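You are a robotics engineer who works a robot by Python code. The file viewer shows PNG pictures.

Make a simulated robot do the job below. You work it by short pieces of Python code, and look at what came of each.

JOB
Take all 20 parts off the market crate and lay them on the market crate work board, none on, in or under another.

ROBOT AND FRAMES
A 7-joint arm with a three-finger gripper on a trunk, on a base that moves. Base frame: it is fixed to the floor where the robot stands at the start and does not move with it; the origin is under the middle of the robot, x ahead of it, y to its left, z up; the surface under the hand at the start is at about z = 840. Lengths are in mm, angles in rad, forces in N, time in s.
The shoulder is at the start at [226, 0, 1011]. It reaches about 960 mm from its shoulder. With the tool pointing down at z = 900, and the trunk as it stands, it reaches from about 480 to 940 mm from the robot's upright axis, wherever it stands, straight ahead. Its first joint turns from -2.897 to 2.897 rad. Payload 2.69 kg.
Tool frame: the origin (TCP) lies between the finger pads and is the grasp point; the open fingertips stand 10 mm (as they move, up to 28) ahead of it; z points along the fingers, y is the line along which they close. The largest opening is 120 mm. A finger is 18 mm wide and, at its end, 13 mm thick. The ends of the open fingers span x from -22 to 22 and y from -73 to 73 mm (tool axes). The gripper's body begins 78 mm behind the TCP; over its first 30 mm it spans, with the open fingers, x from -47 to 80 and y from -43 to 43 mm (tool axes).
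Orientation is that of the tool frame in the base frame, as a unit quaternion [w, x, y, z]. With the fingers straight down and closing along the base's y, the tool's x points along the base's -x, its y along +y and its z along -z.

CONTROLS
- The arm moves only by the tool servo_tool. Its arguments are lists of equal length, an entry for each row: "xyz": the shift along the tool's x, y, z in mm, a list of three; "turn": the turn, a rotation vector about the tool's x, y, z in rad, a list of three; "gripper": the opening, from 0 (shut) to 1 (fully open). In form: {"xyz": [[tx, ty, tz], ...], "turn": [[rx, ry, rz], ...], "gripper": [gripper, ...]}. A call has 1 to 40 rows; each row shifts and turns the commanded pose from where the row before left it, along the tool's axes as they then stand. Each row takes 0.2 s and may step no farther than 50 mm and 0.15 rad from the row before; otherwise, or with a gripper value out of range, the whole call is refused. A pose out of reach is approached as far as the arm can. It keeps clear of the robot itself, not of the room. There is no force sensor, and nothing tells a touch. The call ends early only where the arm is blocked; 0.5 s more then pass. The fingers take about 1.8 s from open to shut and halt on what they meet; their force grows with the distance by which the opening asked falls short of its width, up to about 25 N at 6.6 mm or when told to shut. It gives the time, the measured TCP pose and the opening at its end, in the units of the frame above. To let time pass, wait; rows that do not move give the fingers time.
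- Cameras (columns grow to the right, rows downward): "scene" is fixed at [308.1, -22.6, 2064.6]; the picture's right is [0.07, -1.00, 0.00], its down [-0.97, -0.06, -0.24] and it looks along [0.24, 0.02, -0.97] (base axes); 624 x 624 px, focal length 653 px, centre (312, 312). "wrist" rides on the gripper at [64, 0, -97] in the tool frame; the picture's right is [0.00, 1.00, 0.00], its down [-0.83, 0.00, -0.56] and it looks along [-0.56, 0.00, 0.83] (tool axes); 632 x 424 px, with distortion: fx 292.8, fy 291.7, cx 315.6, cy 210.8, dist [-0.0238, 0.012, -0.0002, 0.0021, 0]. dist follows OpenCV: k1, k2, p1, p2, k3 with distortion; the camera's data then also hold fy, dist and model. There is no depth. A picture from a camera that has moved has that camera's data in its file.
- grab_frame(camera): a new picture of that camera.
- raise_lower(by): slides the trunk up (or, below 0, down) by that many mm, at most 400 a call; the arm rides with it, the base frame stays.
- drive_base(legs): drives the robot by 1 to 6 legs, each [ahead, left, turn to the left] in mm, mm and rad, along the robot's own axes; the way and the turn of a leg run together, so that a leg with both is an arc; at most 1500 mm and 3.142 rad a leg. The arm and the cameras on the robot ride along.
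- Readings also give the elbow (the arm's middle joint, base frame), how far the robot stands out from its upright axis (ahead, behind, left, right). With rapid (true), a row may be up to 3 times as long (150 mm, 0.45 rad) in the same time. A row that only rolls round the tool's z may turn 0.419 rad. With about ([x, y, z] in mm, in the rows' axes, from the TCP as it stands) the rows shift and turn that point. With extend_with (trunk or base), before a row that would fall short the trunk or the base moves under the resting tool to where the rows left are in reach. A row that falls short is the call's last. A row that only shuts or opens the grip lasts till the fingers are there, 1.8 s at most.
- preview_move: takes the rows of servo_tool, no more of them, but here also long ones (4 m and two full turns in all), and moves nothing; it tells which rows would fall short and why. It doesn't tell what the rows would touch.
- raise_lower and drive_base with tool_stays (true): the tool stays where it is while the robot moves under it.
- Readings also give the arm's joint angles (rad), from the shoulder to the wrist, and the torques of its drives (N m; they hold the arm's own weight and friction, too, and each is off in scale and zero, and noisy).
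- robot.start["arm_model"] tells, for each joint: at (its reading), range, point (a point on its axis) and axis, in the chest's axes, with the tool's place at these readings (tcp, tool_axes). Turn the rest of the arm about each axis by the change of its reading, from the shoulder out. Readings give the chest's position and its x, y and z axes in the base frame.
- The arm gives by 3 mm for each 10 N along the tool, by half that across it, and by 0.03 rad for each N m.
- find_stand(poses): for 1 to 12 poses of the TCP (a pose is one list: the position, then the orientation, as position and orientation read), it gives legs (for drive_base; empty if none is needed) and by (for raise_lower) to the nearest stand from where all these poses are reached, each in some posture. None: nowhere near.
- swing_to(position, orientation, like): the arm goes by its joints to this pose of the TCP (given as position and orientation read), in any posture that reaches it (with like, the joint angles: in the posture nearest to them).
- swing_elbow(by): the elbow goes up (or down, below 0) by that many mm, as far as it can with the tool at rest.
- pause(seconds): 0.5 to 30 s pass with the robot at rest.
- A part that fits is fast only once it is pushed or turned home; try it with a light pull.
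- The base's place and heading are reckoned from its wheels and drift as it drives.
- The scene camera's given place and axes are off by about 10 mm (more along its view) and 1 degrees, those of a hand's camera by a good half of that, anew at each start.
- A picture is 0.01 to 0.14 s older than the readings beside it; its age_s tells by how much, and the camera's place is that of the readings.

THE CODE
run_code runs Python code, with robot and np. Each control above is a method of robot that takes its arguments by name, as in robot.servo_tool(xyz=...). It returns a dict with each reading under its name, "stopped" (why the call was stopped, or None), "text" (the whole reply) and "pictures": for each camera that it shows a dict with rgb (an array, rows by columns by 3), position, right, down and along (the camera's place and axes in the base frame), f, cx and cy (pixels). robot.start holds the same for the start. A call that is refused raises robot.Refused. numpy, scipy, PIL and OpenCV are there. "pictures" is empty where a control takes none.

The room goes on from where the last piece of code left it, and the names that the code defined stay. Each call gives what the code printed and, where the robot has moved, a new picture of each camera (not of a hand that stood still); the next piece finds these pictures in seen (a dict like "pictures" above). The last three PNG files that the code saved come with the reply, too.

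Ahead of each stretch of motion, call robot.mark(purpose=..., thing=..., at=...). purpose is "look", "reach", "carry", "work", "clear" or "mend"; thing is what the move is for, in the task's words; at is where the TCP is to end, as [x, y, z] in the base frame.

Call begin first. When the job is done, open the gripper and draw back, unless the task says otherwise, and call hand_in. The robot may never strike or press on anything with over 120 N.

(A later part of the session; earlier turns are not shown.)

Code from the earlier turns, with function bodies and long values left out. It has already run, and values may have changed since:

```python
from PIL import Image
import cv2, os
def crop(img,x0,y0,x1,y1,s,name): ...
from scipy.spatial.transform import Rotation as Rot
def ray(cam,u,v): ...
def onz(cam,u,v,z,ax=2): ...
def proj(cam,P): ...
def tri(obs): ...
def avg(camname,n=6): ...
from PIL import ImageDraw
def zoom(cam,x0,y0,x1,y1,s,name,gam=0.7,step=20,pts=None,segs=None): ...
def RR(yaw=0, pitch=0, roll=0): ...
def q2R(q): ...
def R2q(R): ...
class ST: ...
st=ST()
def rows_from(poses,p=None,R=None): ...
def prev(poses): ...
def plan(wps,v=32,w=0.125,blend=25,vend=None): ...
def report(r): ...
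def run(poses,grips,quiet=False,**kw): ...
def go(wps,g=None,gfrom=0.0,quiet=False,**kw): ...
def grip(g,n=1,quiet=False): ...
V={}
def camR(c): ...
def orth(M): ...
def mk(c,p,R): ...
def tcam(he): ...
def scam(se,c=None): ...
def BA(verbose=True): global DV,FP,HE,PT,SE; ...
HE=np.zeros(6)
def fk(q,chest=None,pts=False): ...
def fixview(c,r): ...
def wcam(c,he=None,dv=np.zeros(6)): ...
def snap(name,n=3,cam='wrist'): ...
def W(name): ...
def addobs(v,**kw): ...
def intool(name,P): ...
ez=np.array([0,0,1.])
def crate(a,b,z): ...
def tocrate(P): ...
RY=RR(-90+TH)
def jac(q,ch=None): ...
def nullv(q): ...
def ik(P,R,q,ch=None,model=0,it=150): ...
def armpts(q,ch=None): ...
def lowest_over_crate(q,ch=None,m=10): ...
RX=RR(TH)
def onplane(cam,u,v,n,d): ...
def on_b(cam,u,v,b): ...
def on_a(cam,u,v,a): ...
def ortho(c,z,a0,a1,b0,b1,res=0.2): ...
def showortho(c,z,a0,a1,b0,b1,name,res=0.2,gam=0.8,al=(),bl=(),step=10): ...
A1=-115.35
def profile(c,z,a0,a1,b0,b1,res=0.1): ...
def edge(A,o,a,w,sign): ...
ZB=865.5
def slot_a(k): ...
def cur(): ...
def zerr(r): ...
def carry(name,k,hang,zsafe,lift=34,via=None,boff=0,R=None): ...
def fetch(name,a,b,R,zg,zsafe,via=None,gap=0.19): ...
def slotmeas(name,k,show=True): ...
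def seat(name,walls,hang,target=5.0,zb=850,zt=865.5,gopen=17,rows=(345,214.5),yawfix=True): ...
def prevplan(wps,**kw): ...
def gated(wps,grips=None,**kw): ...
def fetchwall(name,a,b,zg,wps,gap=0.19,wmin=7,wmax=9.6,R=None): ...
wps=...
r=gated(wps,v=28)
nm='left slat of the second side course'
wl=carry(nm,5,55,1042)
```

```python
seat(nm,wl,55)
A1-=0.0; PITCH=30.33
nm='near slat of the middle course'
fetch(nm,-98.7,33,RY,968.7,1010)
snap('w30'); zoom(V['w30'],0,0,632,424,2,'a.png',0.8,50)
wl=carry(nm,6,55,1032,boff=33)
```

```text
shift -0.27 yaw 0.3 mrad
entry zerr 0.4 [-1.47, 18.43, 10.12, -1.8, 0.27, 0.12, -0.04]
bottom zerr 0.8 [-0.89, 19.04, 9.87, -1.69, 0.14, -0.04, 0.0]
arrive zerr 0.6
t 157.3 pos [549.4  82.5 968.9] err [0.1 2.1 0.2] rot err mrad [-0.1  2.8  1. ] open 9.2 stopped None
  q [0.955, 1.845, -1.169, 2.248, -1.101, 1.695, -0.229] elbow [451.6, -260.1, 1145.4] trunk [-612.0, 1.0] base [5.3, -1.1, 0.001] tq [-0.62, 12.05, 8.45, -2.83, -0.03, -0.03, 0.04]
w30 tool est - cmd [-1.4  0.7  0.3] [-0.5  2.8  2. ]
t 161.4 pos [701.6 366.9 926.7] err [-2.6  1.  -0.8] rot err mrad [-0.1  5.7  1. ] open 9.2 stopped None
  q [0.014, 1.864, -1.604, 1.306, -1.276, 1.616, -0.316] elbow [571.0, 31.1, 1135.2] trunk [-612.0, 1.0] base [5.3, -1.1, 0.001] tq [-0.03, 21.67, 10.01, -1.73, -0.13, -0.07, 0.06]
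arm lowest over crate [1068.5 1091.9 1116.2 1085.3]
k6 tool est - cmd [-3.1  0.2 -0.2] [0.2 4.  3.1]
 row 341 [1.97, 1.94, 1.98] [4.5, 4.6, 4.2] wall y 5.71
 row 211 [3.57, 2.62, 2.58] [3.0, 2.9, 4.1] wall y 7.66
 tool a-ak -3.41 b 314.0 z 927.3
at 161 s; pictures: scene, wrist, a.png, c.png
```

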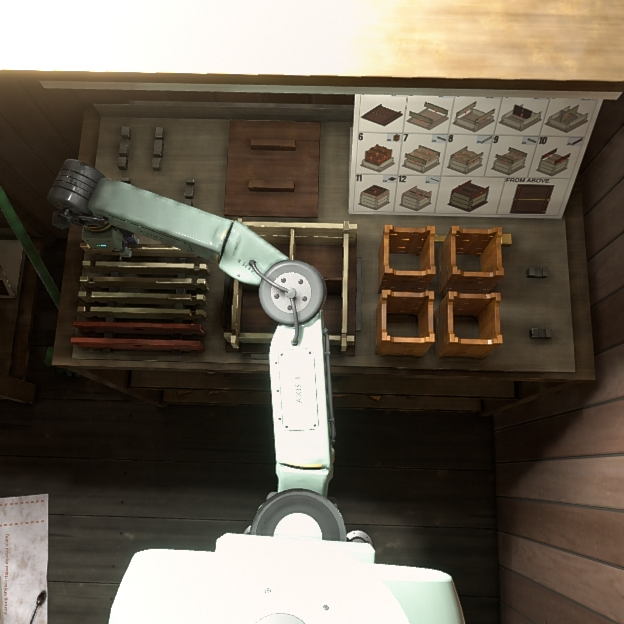

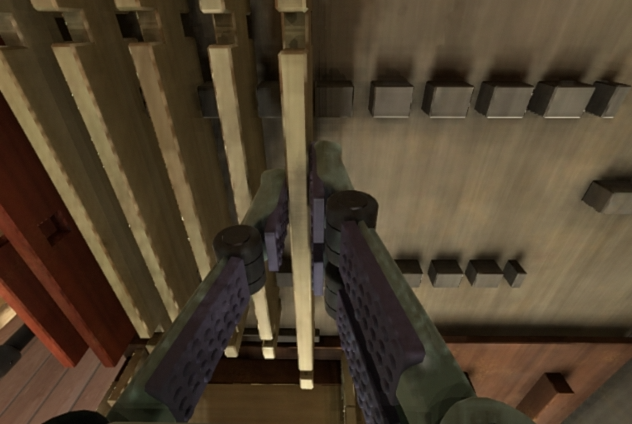

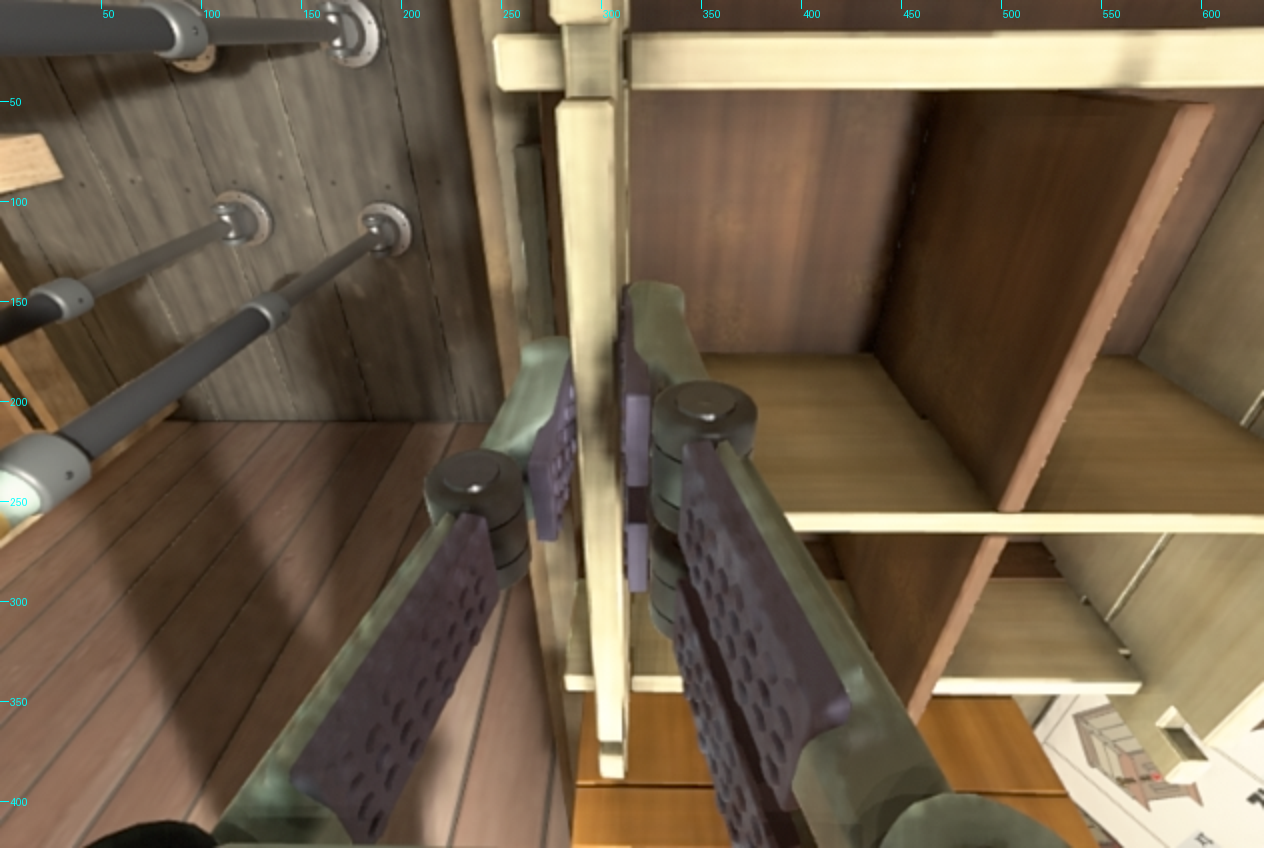

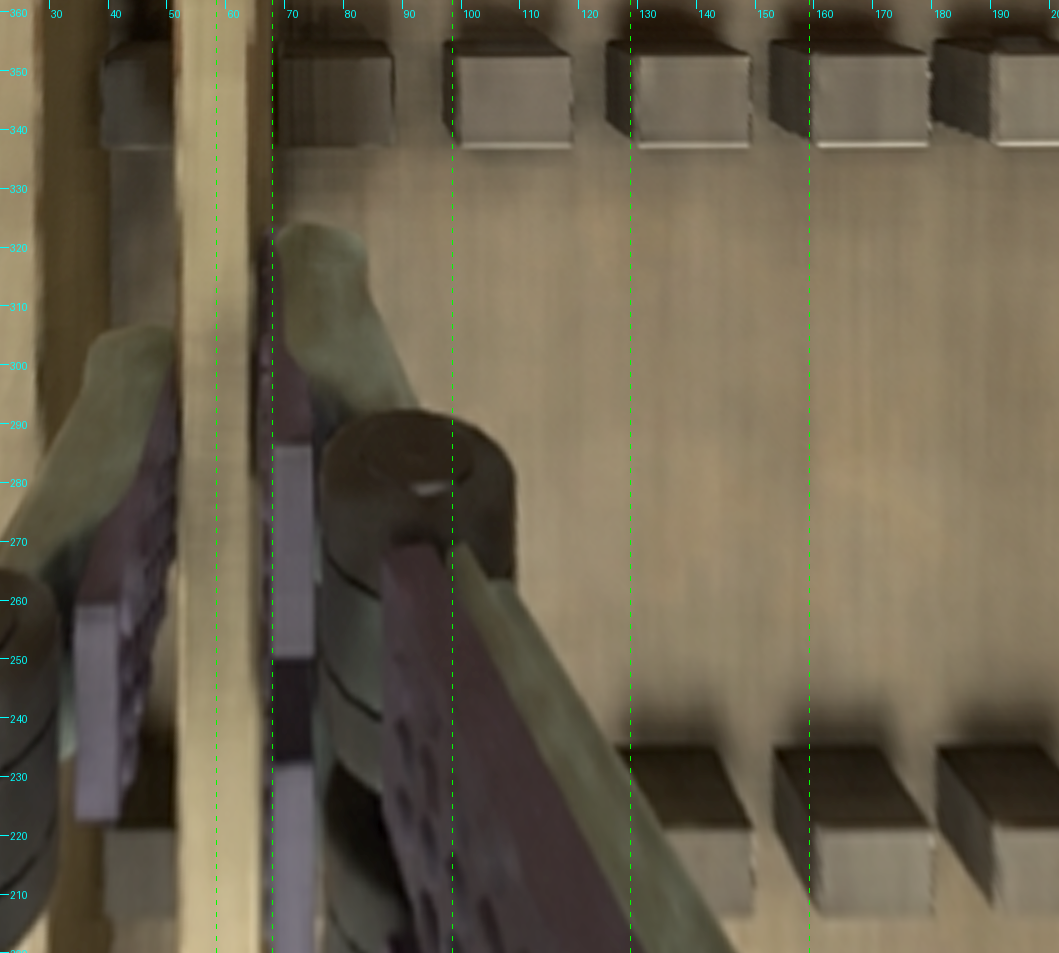

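```python
def slot_a(k): return -115.3+29.95*k
def slotmeas(name,k,show=True,da=0,w0=3.5):
    c=W(name); ak=slot_a(k)+da; t=tocrate(V[name]['mp']); walls=[]; D=[]
    for (b0,b1),J in (((341,349),(1,2,3,4)),((211,218),(2,3,4,5,6))):
        A,o=profile(c,ZB,ak-20,ak+215,b0,b1); J=[j for j in J if k+j<=11]
        E=[edge(A,o,ak+4.8+j*PITCH,w0,1) for j in J]
        D.append({j:e[0]-j*PITCH for e,j in zip(E,J)}); print(' row',b0,{j:(round(e[0]-j*PITCH-ak,2),round(e[1],1)) for e,j in zip(E,J)})
    J=[j for j in D[0] if j>=2]; d=np.array([D[0][j] for j in J])
    if len(J)>=3: s=0.7*np.polyfit(J,d,1)[0]
    else: s=0.05
    w1=np.mean(d-s*np.array(J)) if J else np.nan
    J2=[j for j in D[1] if j>=3]; w2=np.median([D[1][j]-s*j for j in J2]) if J2 else np.nan
    walls=[intool(name,crate(w,b,ZB))[1] for w,b in ((w1,345),(w2,214.5))]
    print(' walls y',np.round(walls,2).tolist(),'tool a-ak %.2f b %.1f z %.1f'%(t[0]-ak,t[1],t[2]))
    if show: showortho(c,ZB,ak-45,ak+135,200,362,'c.png',0.17,al=[t[0]-4.75,t[0]+4.75]+[t[0]+5+j*PITCH for j in range(1,4)])
    return walls
for n,k in (('w14',0),('k1',1),('k2',2),('k3',3),('k4',4),('k5',5),('k6',6)): print(n); wl=slotmeas(n,k,False)
seat(nm,wl,55)
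nm='far slat of the middle course'
fetch(nm,98.3,33,RY,968.7,1010)
wl=carry(nm,7,55,1032,boff=33)
```

```text
w14
 row 341 {1: (5.84, 4.4), 2: (4.88, 4.3), 3: (4.81, 5.8), 4: (4.8, 6.1)}
 row 211 {2: (5.34, 3.2), 3: (5.37, 4.3), 4: (5.24, 4.1), 5: (5.3, 3.6), 6: (5.34, 3.9)}
 walls y [5.1, 5.33] tool a-ak 0.02 b 279.9 z 924.7
k1
 row 341 {1: (5.19, 4.3), 2: (4.99, 5.8), 3: (5.0, 5.7), 4: (5.07, 6.0)}
 row 211 {2: (5.46, 5.6), 3: (5.25, 5.6), 4: (5.28, 4.8), 5: (5.5, 3.9), 6: (5.59, 4.5)}
 walls y [5.99, 5.83] tool a-ak -0.87 b 280.7 z 936.3
k2
 row 341 {1: (5.59, 6.9), 2: (4.75, 5.6), 3: (4.89, 5.2), 4: (5.06, 4.8)}
 row 211 {2: (5.54, 0.6), 3: (5.36, 3.5), 4: (5.32, 4.8), 5: (5.44, 3.5), 6: (5.76, 3.5)}
 walls y [4.67, 4.64] tool a-ak -0.00 b 326.5 z 936.0
k3
 row 341 {1: (5.65, 4.5), 2: (5.2, 5.0), 3: (5.0, 4.3), 4: (4.78, 4.5)}
 row 211 {2: (6.13, 0.6), 3: (5.04, 4.9), 4: (4.84, 4.4), 5: (4.66, 4.7), 6: (4.57, 3.5)}
 walls y [3.37, 3.99] tool a-ak 1.85 b 327.0 z 934.7
k4
 row 341 {1: (5.25, 5.5), 2: (5.54, 5.4), 3: (5.77, 4.7), 4: (6.12, 4.7)}
 row 211 {2: (5.81, 6.6), 3: (6.07, 4.6), 4: (6.36, 4.6), 5: (6.93, 3.0), 6: (6.96, 4.8)}
 walls y [6.08, 6.68] tool a-ak -0.82 b 279.5 z 928.3
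k5
 row 341 {1: (5.75, 4.7), 2: (4.91, 4.8), 3: (5.03, 5.0), 4: (5.19, 4.8)}
 row 211 {2: (5.19, 4.0), 3: (5.27, 4.6), 4: (5.73, 3.1), 5: (5.63, 4.2), 6: (5.92, 3.5)}
 walls y [4.71, 4.94] tool a-ak -0.00 b 280.2 z 927.3
k6
 row 341 {1: (5.03, 3.7), 2: (4.2, 4.5), 3: (4.17, 4.6), 4: (4.21, 4.2)}
 row 211 {2: (2.06, 0.3), 3: (5.79, 3.0), 4: (4.84, 2.9), 5: (4.81, 4.1)}
 walls y [5.71, 5.95] tool a-ak -1.18 b 314.0 z 927.3
shift 0.78 yaw 1.5 mrad
entry zerr 0.5 [-0.33, 20.65, 9.68, -1.52, -0.22, -0.11, 0.07]
bottom zerr 1.4 [-0.53, 19.85, 9.31, -1.21, -0.15, -0.09, 0.05]
arrive zerr -1.2
t 168.0 pos [745.   87.1 966.9] err [-1.2 -0.3 -1.8] rot err mrad [1.4 1.4 1. ] open 9.1 stopped None
  q [0.674, 1.885, -1.438, 1.595, -1.25, 1.689, -0.646] elbow [511.2, -185.6, 1146.6] trunk [-612.0, 1.0] base [5.3, -1.1, 0.001] tq [-0.64, 17.65, 10.17, -1.88, -0.03, -0.03, 0.07]
t 172.1 pos [729.6 368.3 927.7] err [-2.4  1.4  0.2] rot err mrad [5.6 2.9 1. ] open 9.1 stopped None
  q [-0.023, 1.845, -1.611, 1.185, -1.297, 1.635, -0.396] elbow [570.8, 41.6, 1128.7] trunk [-612.0, 1.0] base [5.3, -1.1, 0.001] tq [-0.35, 21.98, 9.17, -1.35, -0.17, -0.1, 0.08]
arm lowest over crate [1063.5 1085.1 1111.1 1079.1]
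k7 tool est - cmd [-3.1  0.2  0.1] [3.8 3.2 2. ]
 row 341 {1: (4.86, 3.9), 2: (4.94, 4.1), 3: (5.13, 4.0), 4: (5.28, 4.0)}
 row 211 {2: (8.65, 0.5), 3: (5.28, 4.3), 4: (5.41, 5.6)}
 walls y [8.39, 8.29] tool a-ak -3.37 b 314.0 z 927.6
at 172 s; pictures: scene, wrist, c.png
```

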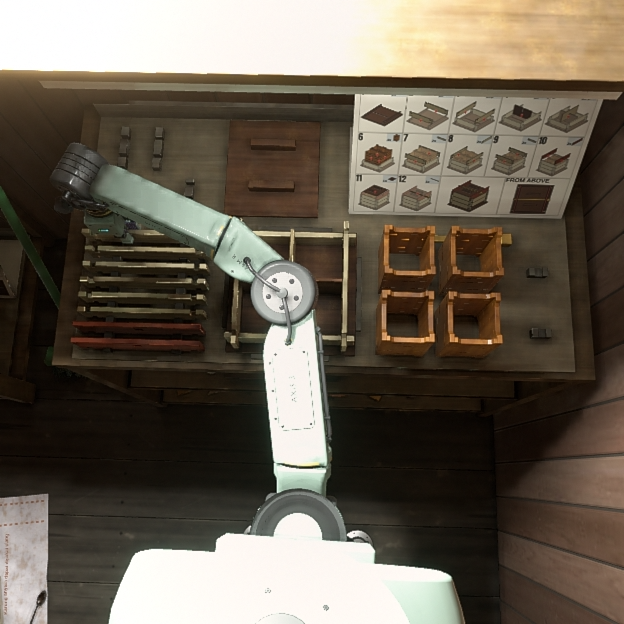

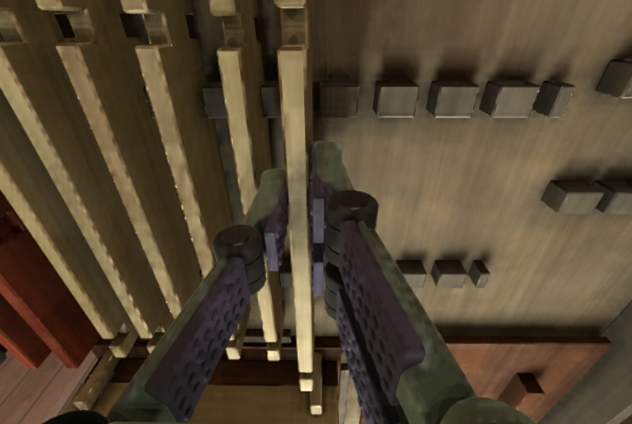

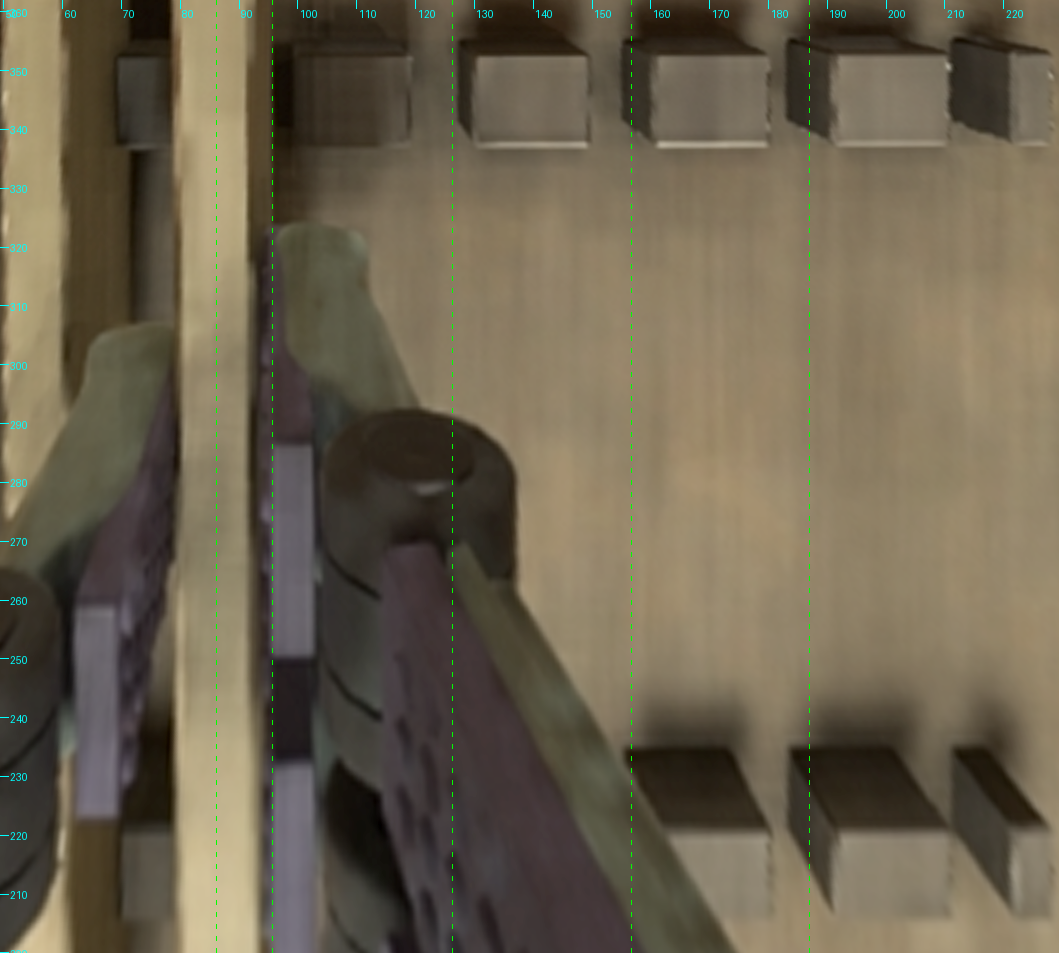

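```python
seat(nm,wl,55)
def resync(name='tmp',gain=0.8):
    c=snap(name,1); d=c['mp']-st.p; d[2]*=0.6; st.p=st.p+gain*d
    st.R=Rot.from_rotvec(0.5*Rot.from_matrix(c['mR']@st.R.T).as_rotvec()).as_matrix()@st.R
resync()
nm='right slat of the low side course'
fetch(nm,-33,-98.7,RX,944.5,1005)
snap('w31'); zoom(V['w31'],0,0,632,424,2,'a.png',0.8,50)
wl=carry(nm,8,55,1030,boff=33)
```

```text
shift 3.36 yaw -0.6 mrad
entry zerr 0.3 [-0.71, 22.19, 9.59, -1.67, 0.01, -0.01, -0.03]
bottom zerr 1.1 [-0.6, 22.06, 9.31, -1.34, -0.06, -0.06, 0.02]
tmp tool est - cmd [-2.4  0.4  0.8] [2.7 1.8 2.8]
arrive zerr -0.9
t 179.7 pos [619.1 -49.7 943.3] err [-0.6 -0.8 -1.2] rot err mrad [-0.   2.  -3.8] open 9.6 stopped None
  q [1.22, 1.82, -1.306, 2.091, -1.22, 1.669, -2.25] elbow [376.7, -312.0, 1131.5] trunk [-612.0, 1.0] base [5.3, -1.1, 0.001] tq [-0.74, 13.26, 9.33, -1.99, -0.02, 0.03, -0.01]
w31 tool est - cmd [-1.1 -0.  -0.7] [ 0.4  1.3 -4. ]
t 184.8 pos [761.6 367.2 926.2] err [-0.3 -0.8 -1.3] rot err mrad [-2.8 -2.9 -4.7] open 9.6 stopped None
  q [-0.087, 1.859, -1.686, 1.021, -1.269, 1.627, -0.501] elbow [567.9, 67.7, 1131.4] trunk [-612.0, 1.0] base [5.3, -1.1, 0.001] tq [0.06, 24.06, 8.86, -1.55, -0.17, -0.09, 0.08]
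arm lowest over crate [1066.  1088.  1113.8 1080.8]
k8 tool est - cmd [-0.8  0.5 -0.7] [-3.  -2.1 -4.7]
 row 341 {1: (5.33, 3.1), 2: (4.23, 5.2), 3: (4.07, 3.7)}
 row 211 {2: (5.54, 0.6), 3: (5.17, 2.9)}
 walls y [4.86, 6.46] tool a-ak -1.10 b 314.2 z 926.8
at 185 s; pictures: scene, wrist, a.png, c.png
```

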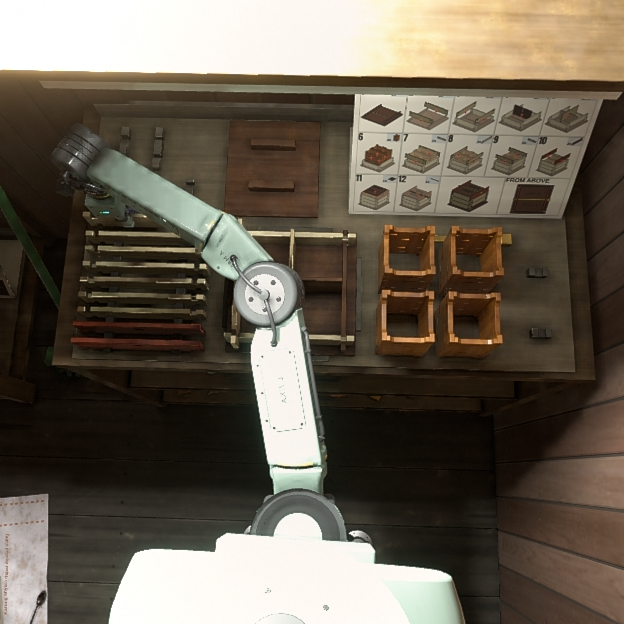

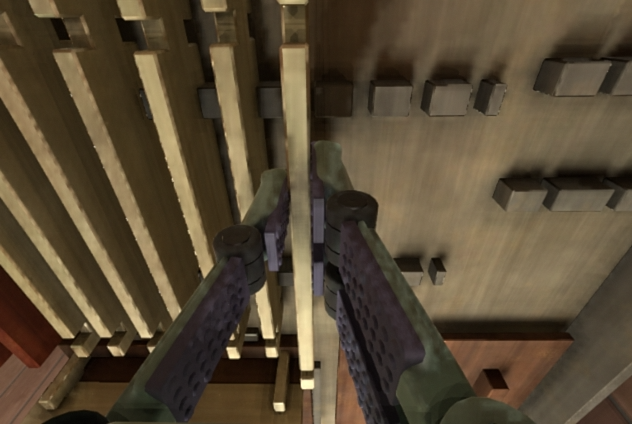

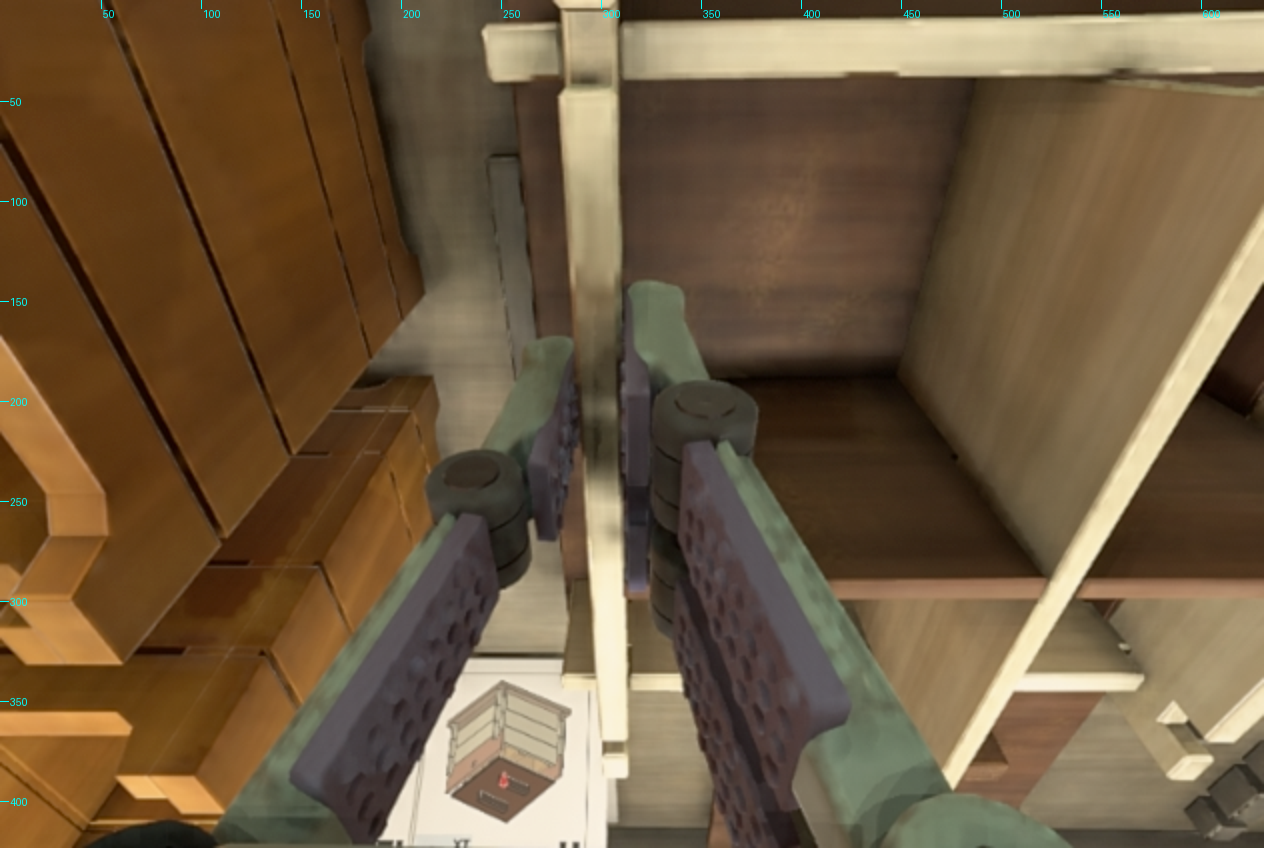

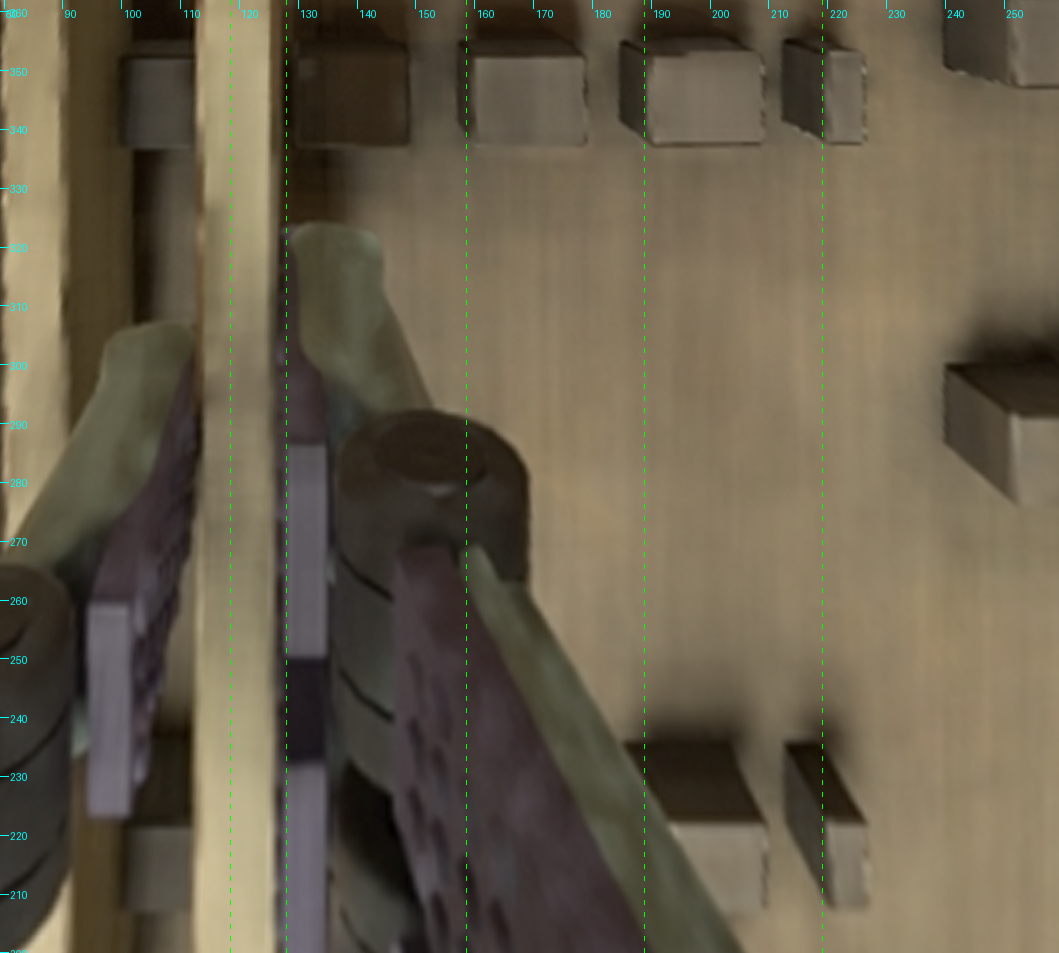

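```python
seat(nm,[5.2,6.1],55)
nm='left slat of the low side course'
fetch(nm,-33,98.3,RX,944.5,1000)
wl=carry(nm,9,55,1005,boff=33,via=[(crate(110,300,1005),RY,30)])
def toolortho(name,out,x0,x1,y0=-22,y1=80,res=0.085,zt=865.5,gam=0.6,marks=(5,35.33,65.66)):
    m=V[name]; zt_=m['mp'][2]-zt
    X,Y=np.meshgrid(np.arange(x1,x0,-res),np.arange(y0,y1,res),indexing='ij')
    # plane of the block tops, in tool x,y
    n=m['mR'].T@ez; Z=(zt-m['mp'][2]-X*n[0]-Y*n[1])/n[2]
    uv=proj(tcam(HE),np.stack([X,Y,Z],-1).reshape(-1,3)).reshape(X.shape+(2,)).astype(np.float32)
    o=cv2.remap(m['rgb'],uv[...,0],uv[...,1],cv2.INTER_CUBIC); o=(255*np.clip(o/np.percentile(o,99),0,1)**gam).astype(np.uint8)
    im=Image.fromarray(o); d=ImageDraw.Draw(im)
    for y in range(int(y0),int(y1)):
        U=(y-y0)/res; d.line([U,0,U,10 if y%5==0 else 4],fill=(0,255,255))
        if y%5==0: d.text((U+2,10),str(y),fill=(0,255,255))
    for y in marks:
        U=(y-y0)/res
        for Vv in range(24,im.size[1],16): d.line([U,Vv,U,Vv+3],fill=(0,255,0))
    if out: im.save(out)
    return im
def stack(ims,out):
    I=Image.new('RGB',(max(i.size[0] for i in ims),sum(i.size[1]+4 for i in ims))); y=0
    for i in ims: I.paste(i,(0,y)); y+=i.size[1]+4
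    I.save(out)
stack([toolortho(n,None,19,43) for n in ('k6','k7','k8','k9')],'a.png')
stack([toolortho(n,None,-111,-88,y0=20,y1=122,marks=(65.66,96)) for n in ('k6','k7','k8','k9')],'b.png')
```

```text
shift 0.46 yaw 5.5 mrad
entry zerr -0.1 [-0.88, 24.1, 8.67, -1.24, 0.09, 0.03, 0.06]
bottom zerr 0.0 [-1.39, 21.74, 7.91, -1.68, -0.07, -0.13, 0.04]
arrive zerr -0.2
t 192.5 pos [612.4 148.3 944.6] err [-0.3  0.3  0.1] rot err mrad [-2.  -2.  -5.8] open 9.0 stopped None
  q [0.686, 1.777, -1.302, 2.037, -1.265, 1.716, -1.773] elbow [517.7, -193.8, 1117.3] trunk [-612.0, 1.0] base [5.3, -1.1, 0.001] tq [-0.59, 14.12, 9.6, -1.77, -0.03, 0.02, 0.05]
t 197.4 pos [792.6 368.1 927.7] err [ 0.8 -0.9  0.2] rot err mrad [-4.2 -4.3  1. ] open 9.0 stopped None
  q [-0.162, 1.838, -1.716, 0.827, -1.283, 1.648, -0.627] elbow [564.7, 89.3, 1125.0] trunk [-612.0, 1.0] base [5.3, -1.1, 0.001] tq [-0.78, 24.77, 7.65, -2.01, 0.02, 0.01, -0.01]
arm lowest over crate [1063.3 1079.7 1107.7 1072.8]
k9 tool est - cmd [ 0.3 -1.3 -0.2] [-4.8 -3.9  1.5]
 row 341 {1: (6.13, 3.2), 2: (5.44, 3.0)}
 row 211 {2: (6.98, 0.4)}
 walls y [5.25, nan] tool a-ak -0.09 b 312.4 z 927.3
at 197 s; pictures: scene, wrist, c.png, a.png, b.png
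```

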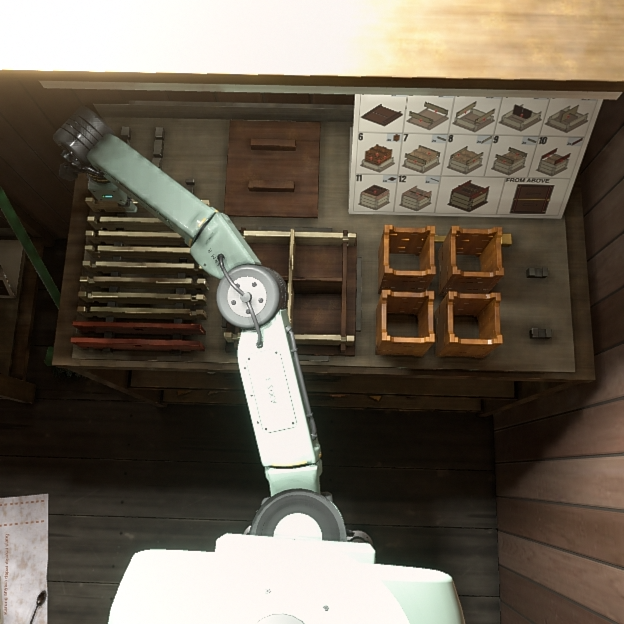

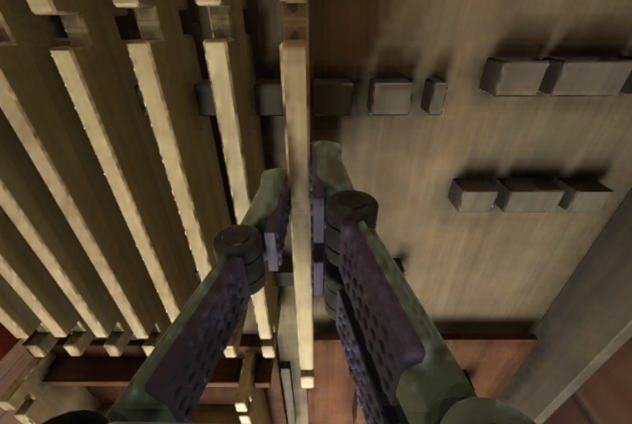

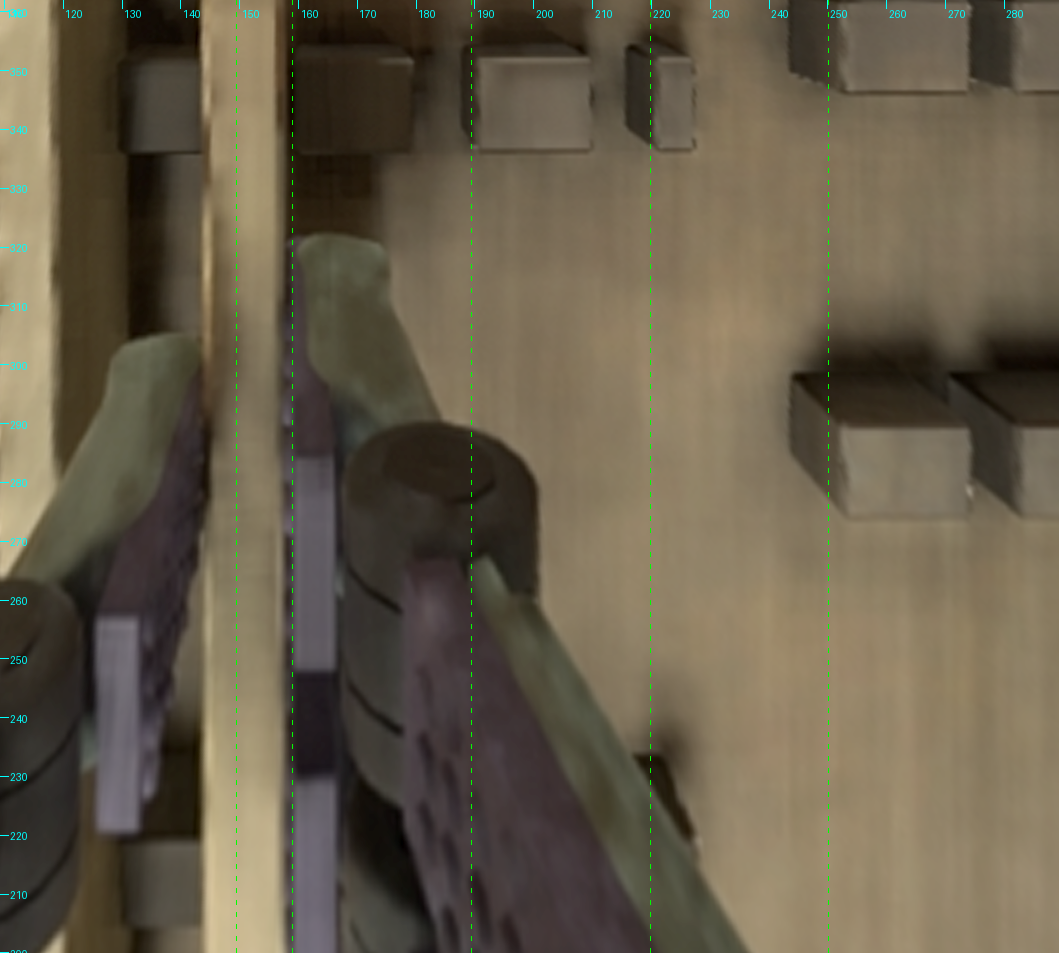

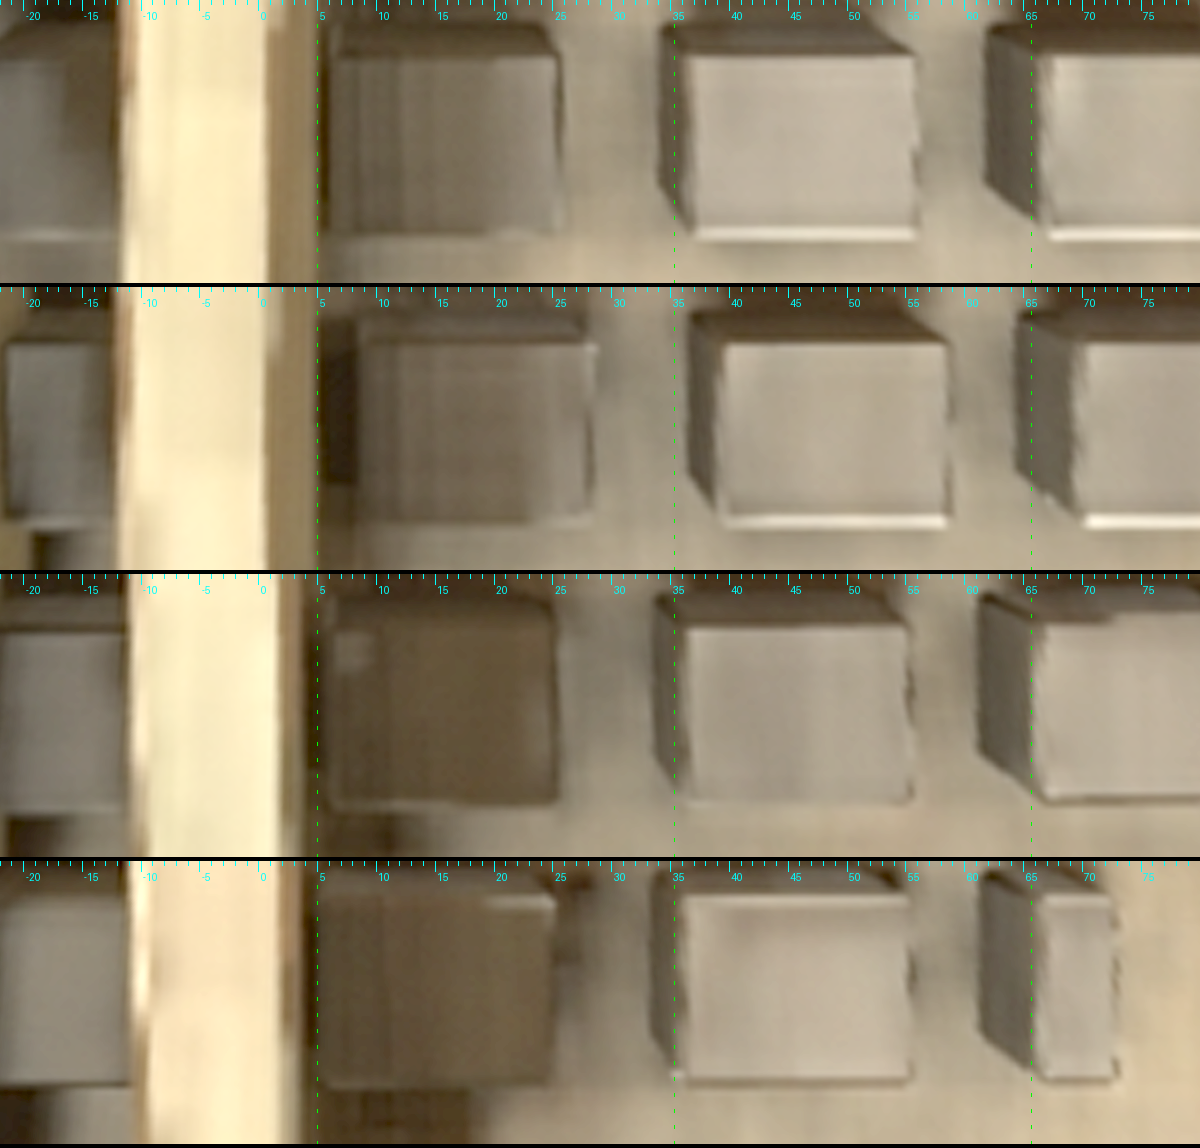

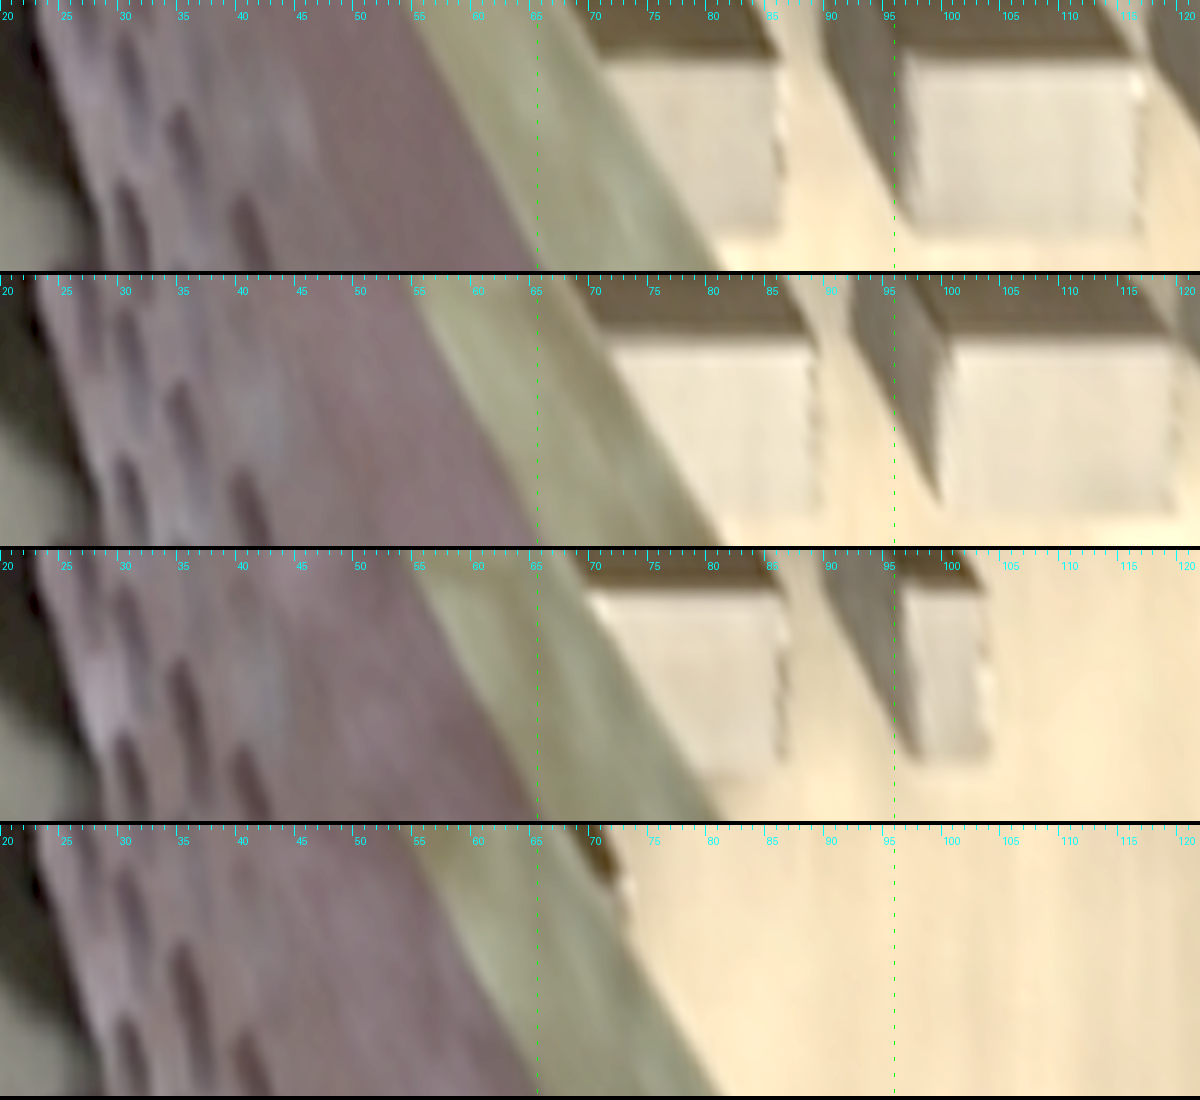

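```python
seat(nm,[5.0,5.3],55)
nm='near bottom slat'
c0=cur()
fetchwall(nm,-98.7,35,920.6,[(crate(c0[0],c0[1],c0[2]+56),st.R,20,22),(crate(60,205,1002),RY,40),(crate(-98.7,35.9,1002),RY,20)],wmin=8.5,wmax=10.5)
snap('w32'); zoom(V['w32'],0,0,632,424,2,'a.png',0.8,50)
# divider rack from the last two views
for n in ('k8','k9'): print(n,tocrate(V[n]['mp']))
zoom(V['k9'],440,45,632,225,6,'b.png',0.6,10); zoom(V['k8'],480,45,632,225,6,'c.png',0.6,10)
```

```text
shift 0.09 yaw 1.8 mrad
entry zerr -0.4 [-0.84, 24.88, 7.54, -1.38, 0.25, 0.29, 0.0]
bottom zerr 0.4 [-0.1, 22.45, 6.95, -0.48, 0.06, -0.09, 0.08]
arrive zerr -1.8
t 204.7 pos [549.6  82.1 920.2] err [ 0.3 -0.3 -0.4] rot err mrad [1.4 1.4 1. ] open 9.2 stopped None
  q [0.965, 1.833, -1.299, 2.311, -1.196, 1.59, -0.223] elbow [448.6, -262.9, 1138.1] trunk [-612.0, 1.0] base [5.3, -1.1, 0.001] tq [-0.6, 11.8, 8.24, -1.87, 0.21, 0.04, 0.02]
w32 tool est - cmd [-0.2 -0.1 -0.6] [-1.9  0.7  2.4]
k8 [123.2 314.2 926.8]
k9 [154.2 312.4 927.3]
at 205 s; pictures: scene, wrist, a.png, b.png, c.png
```

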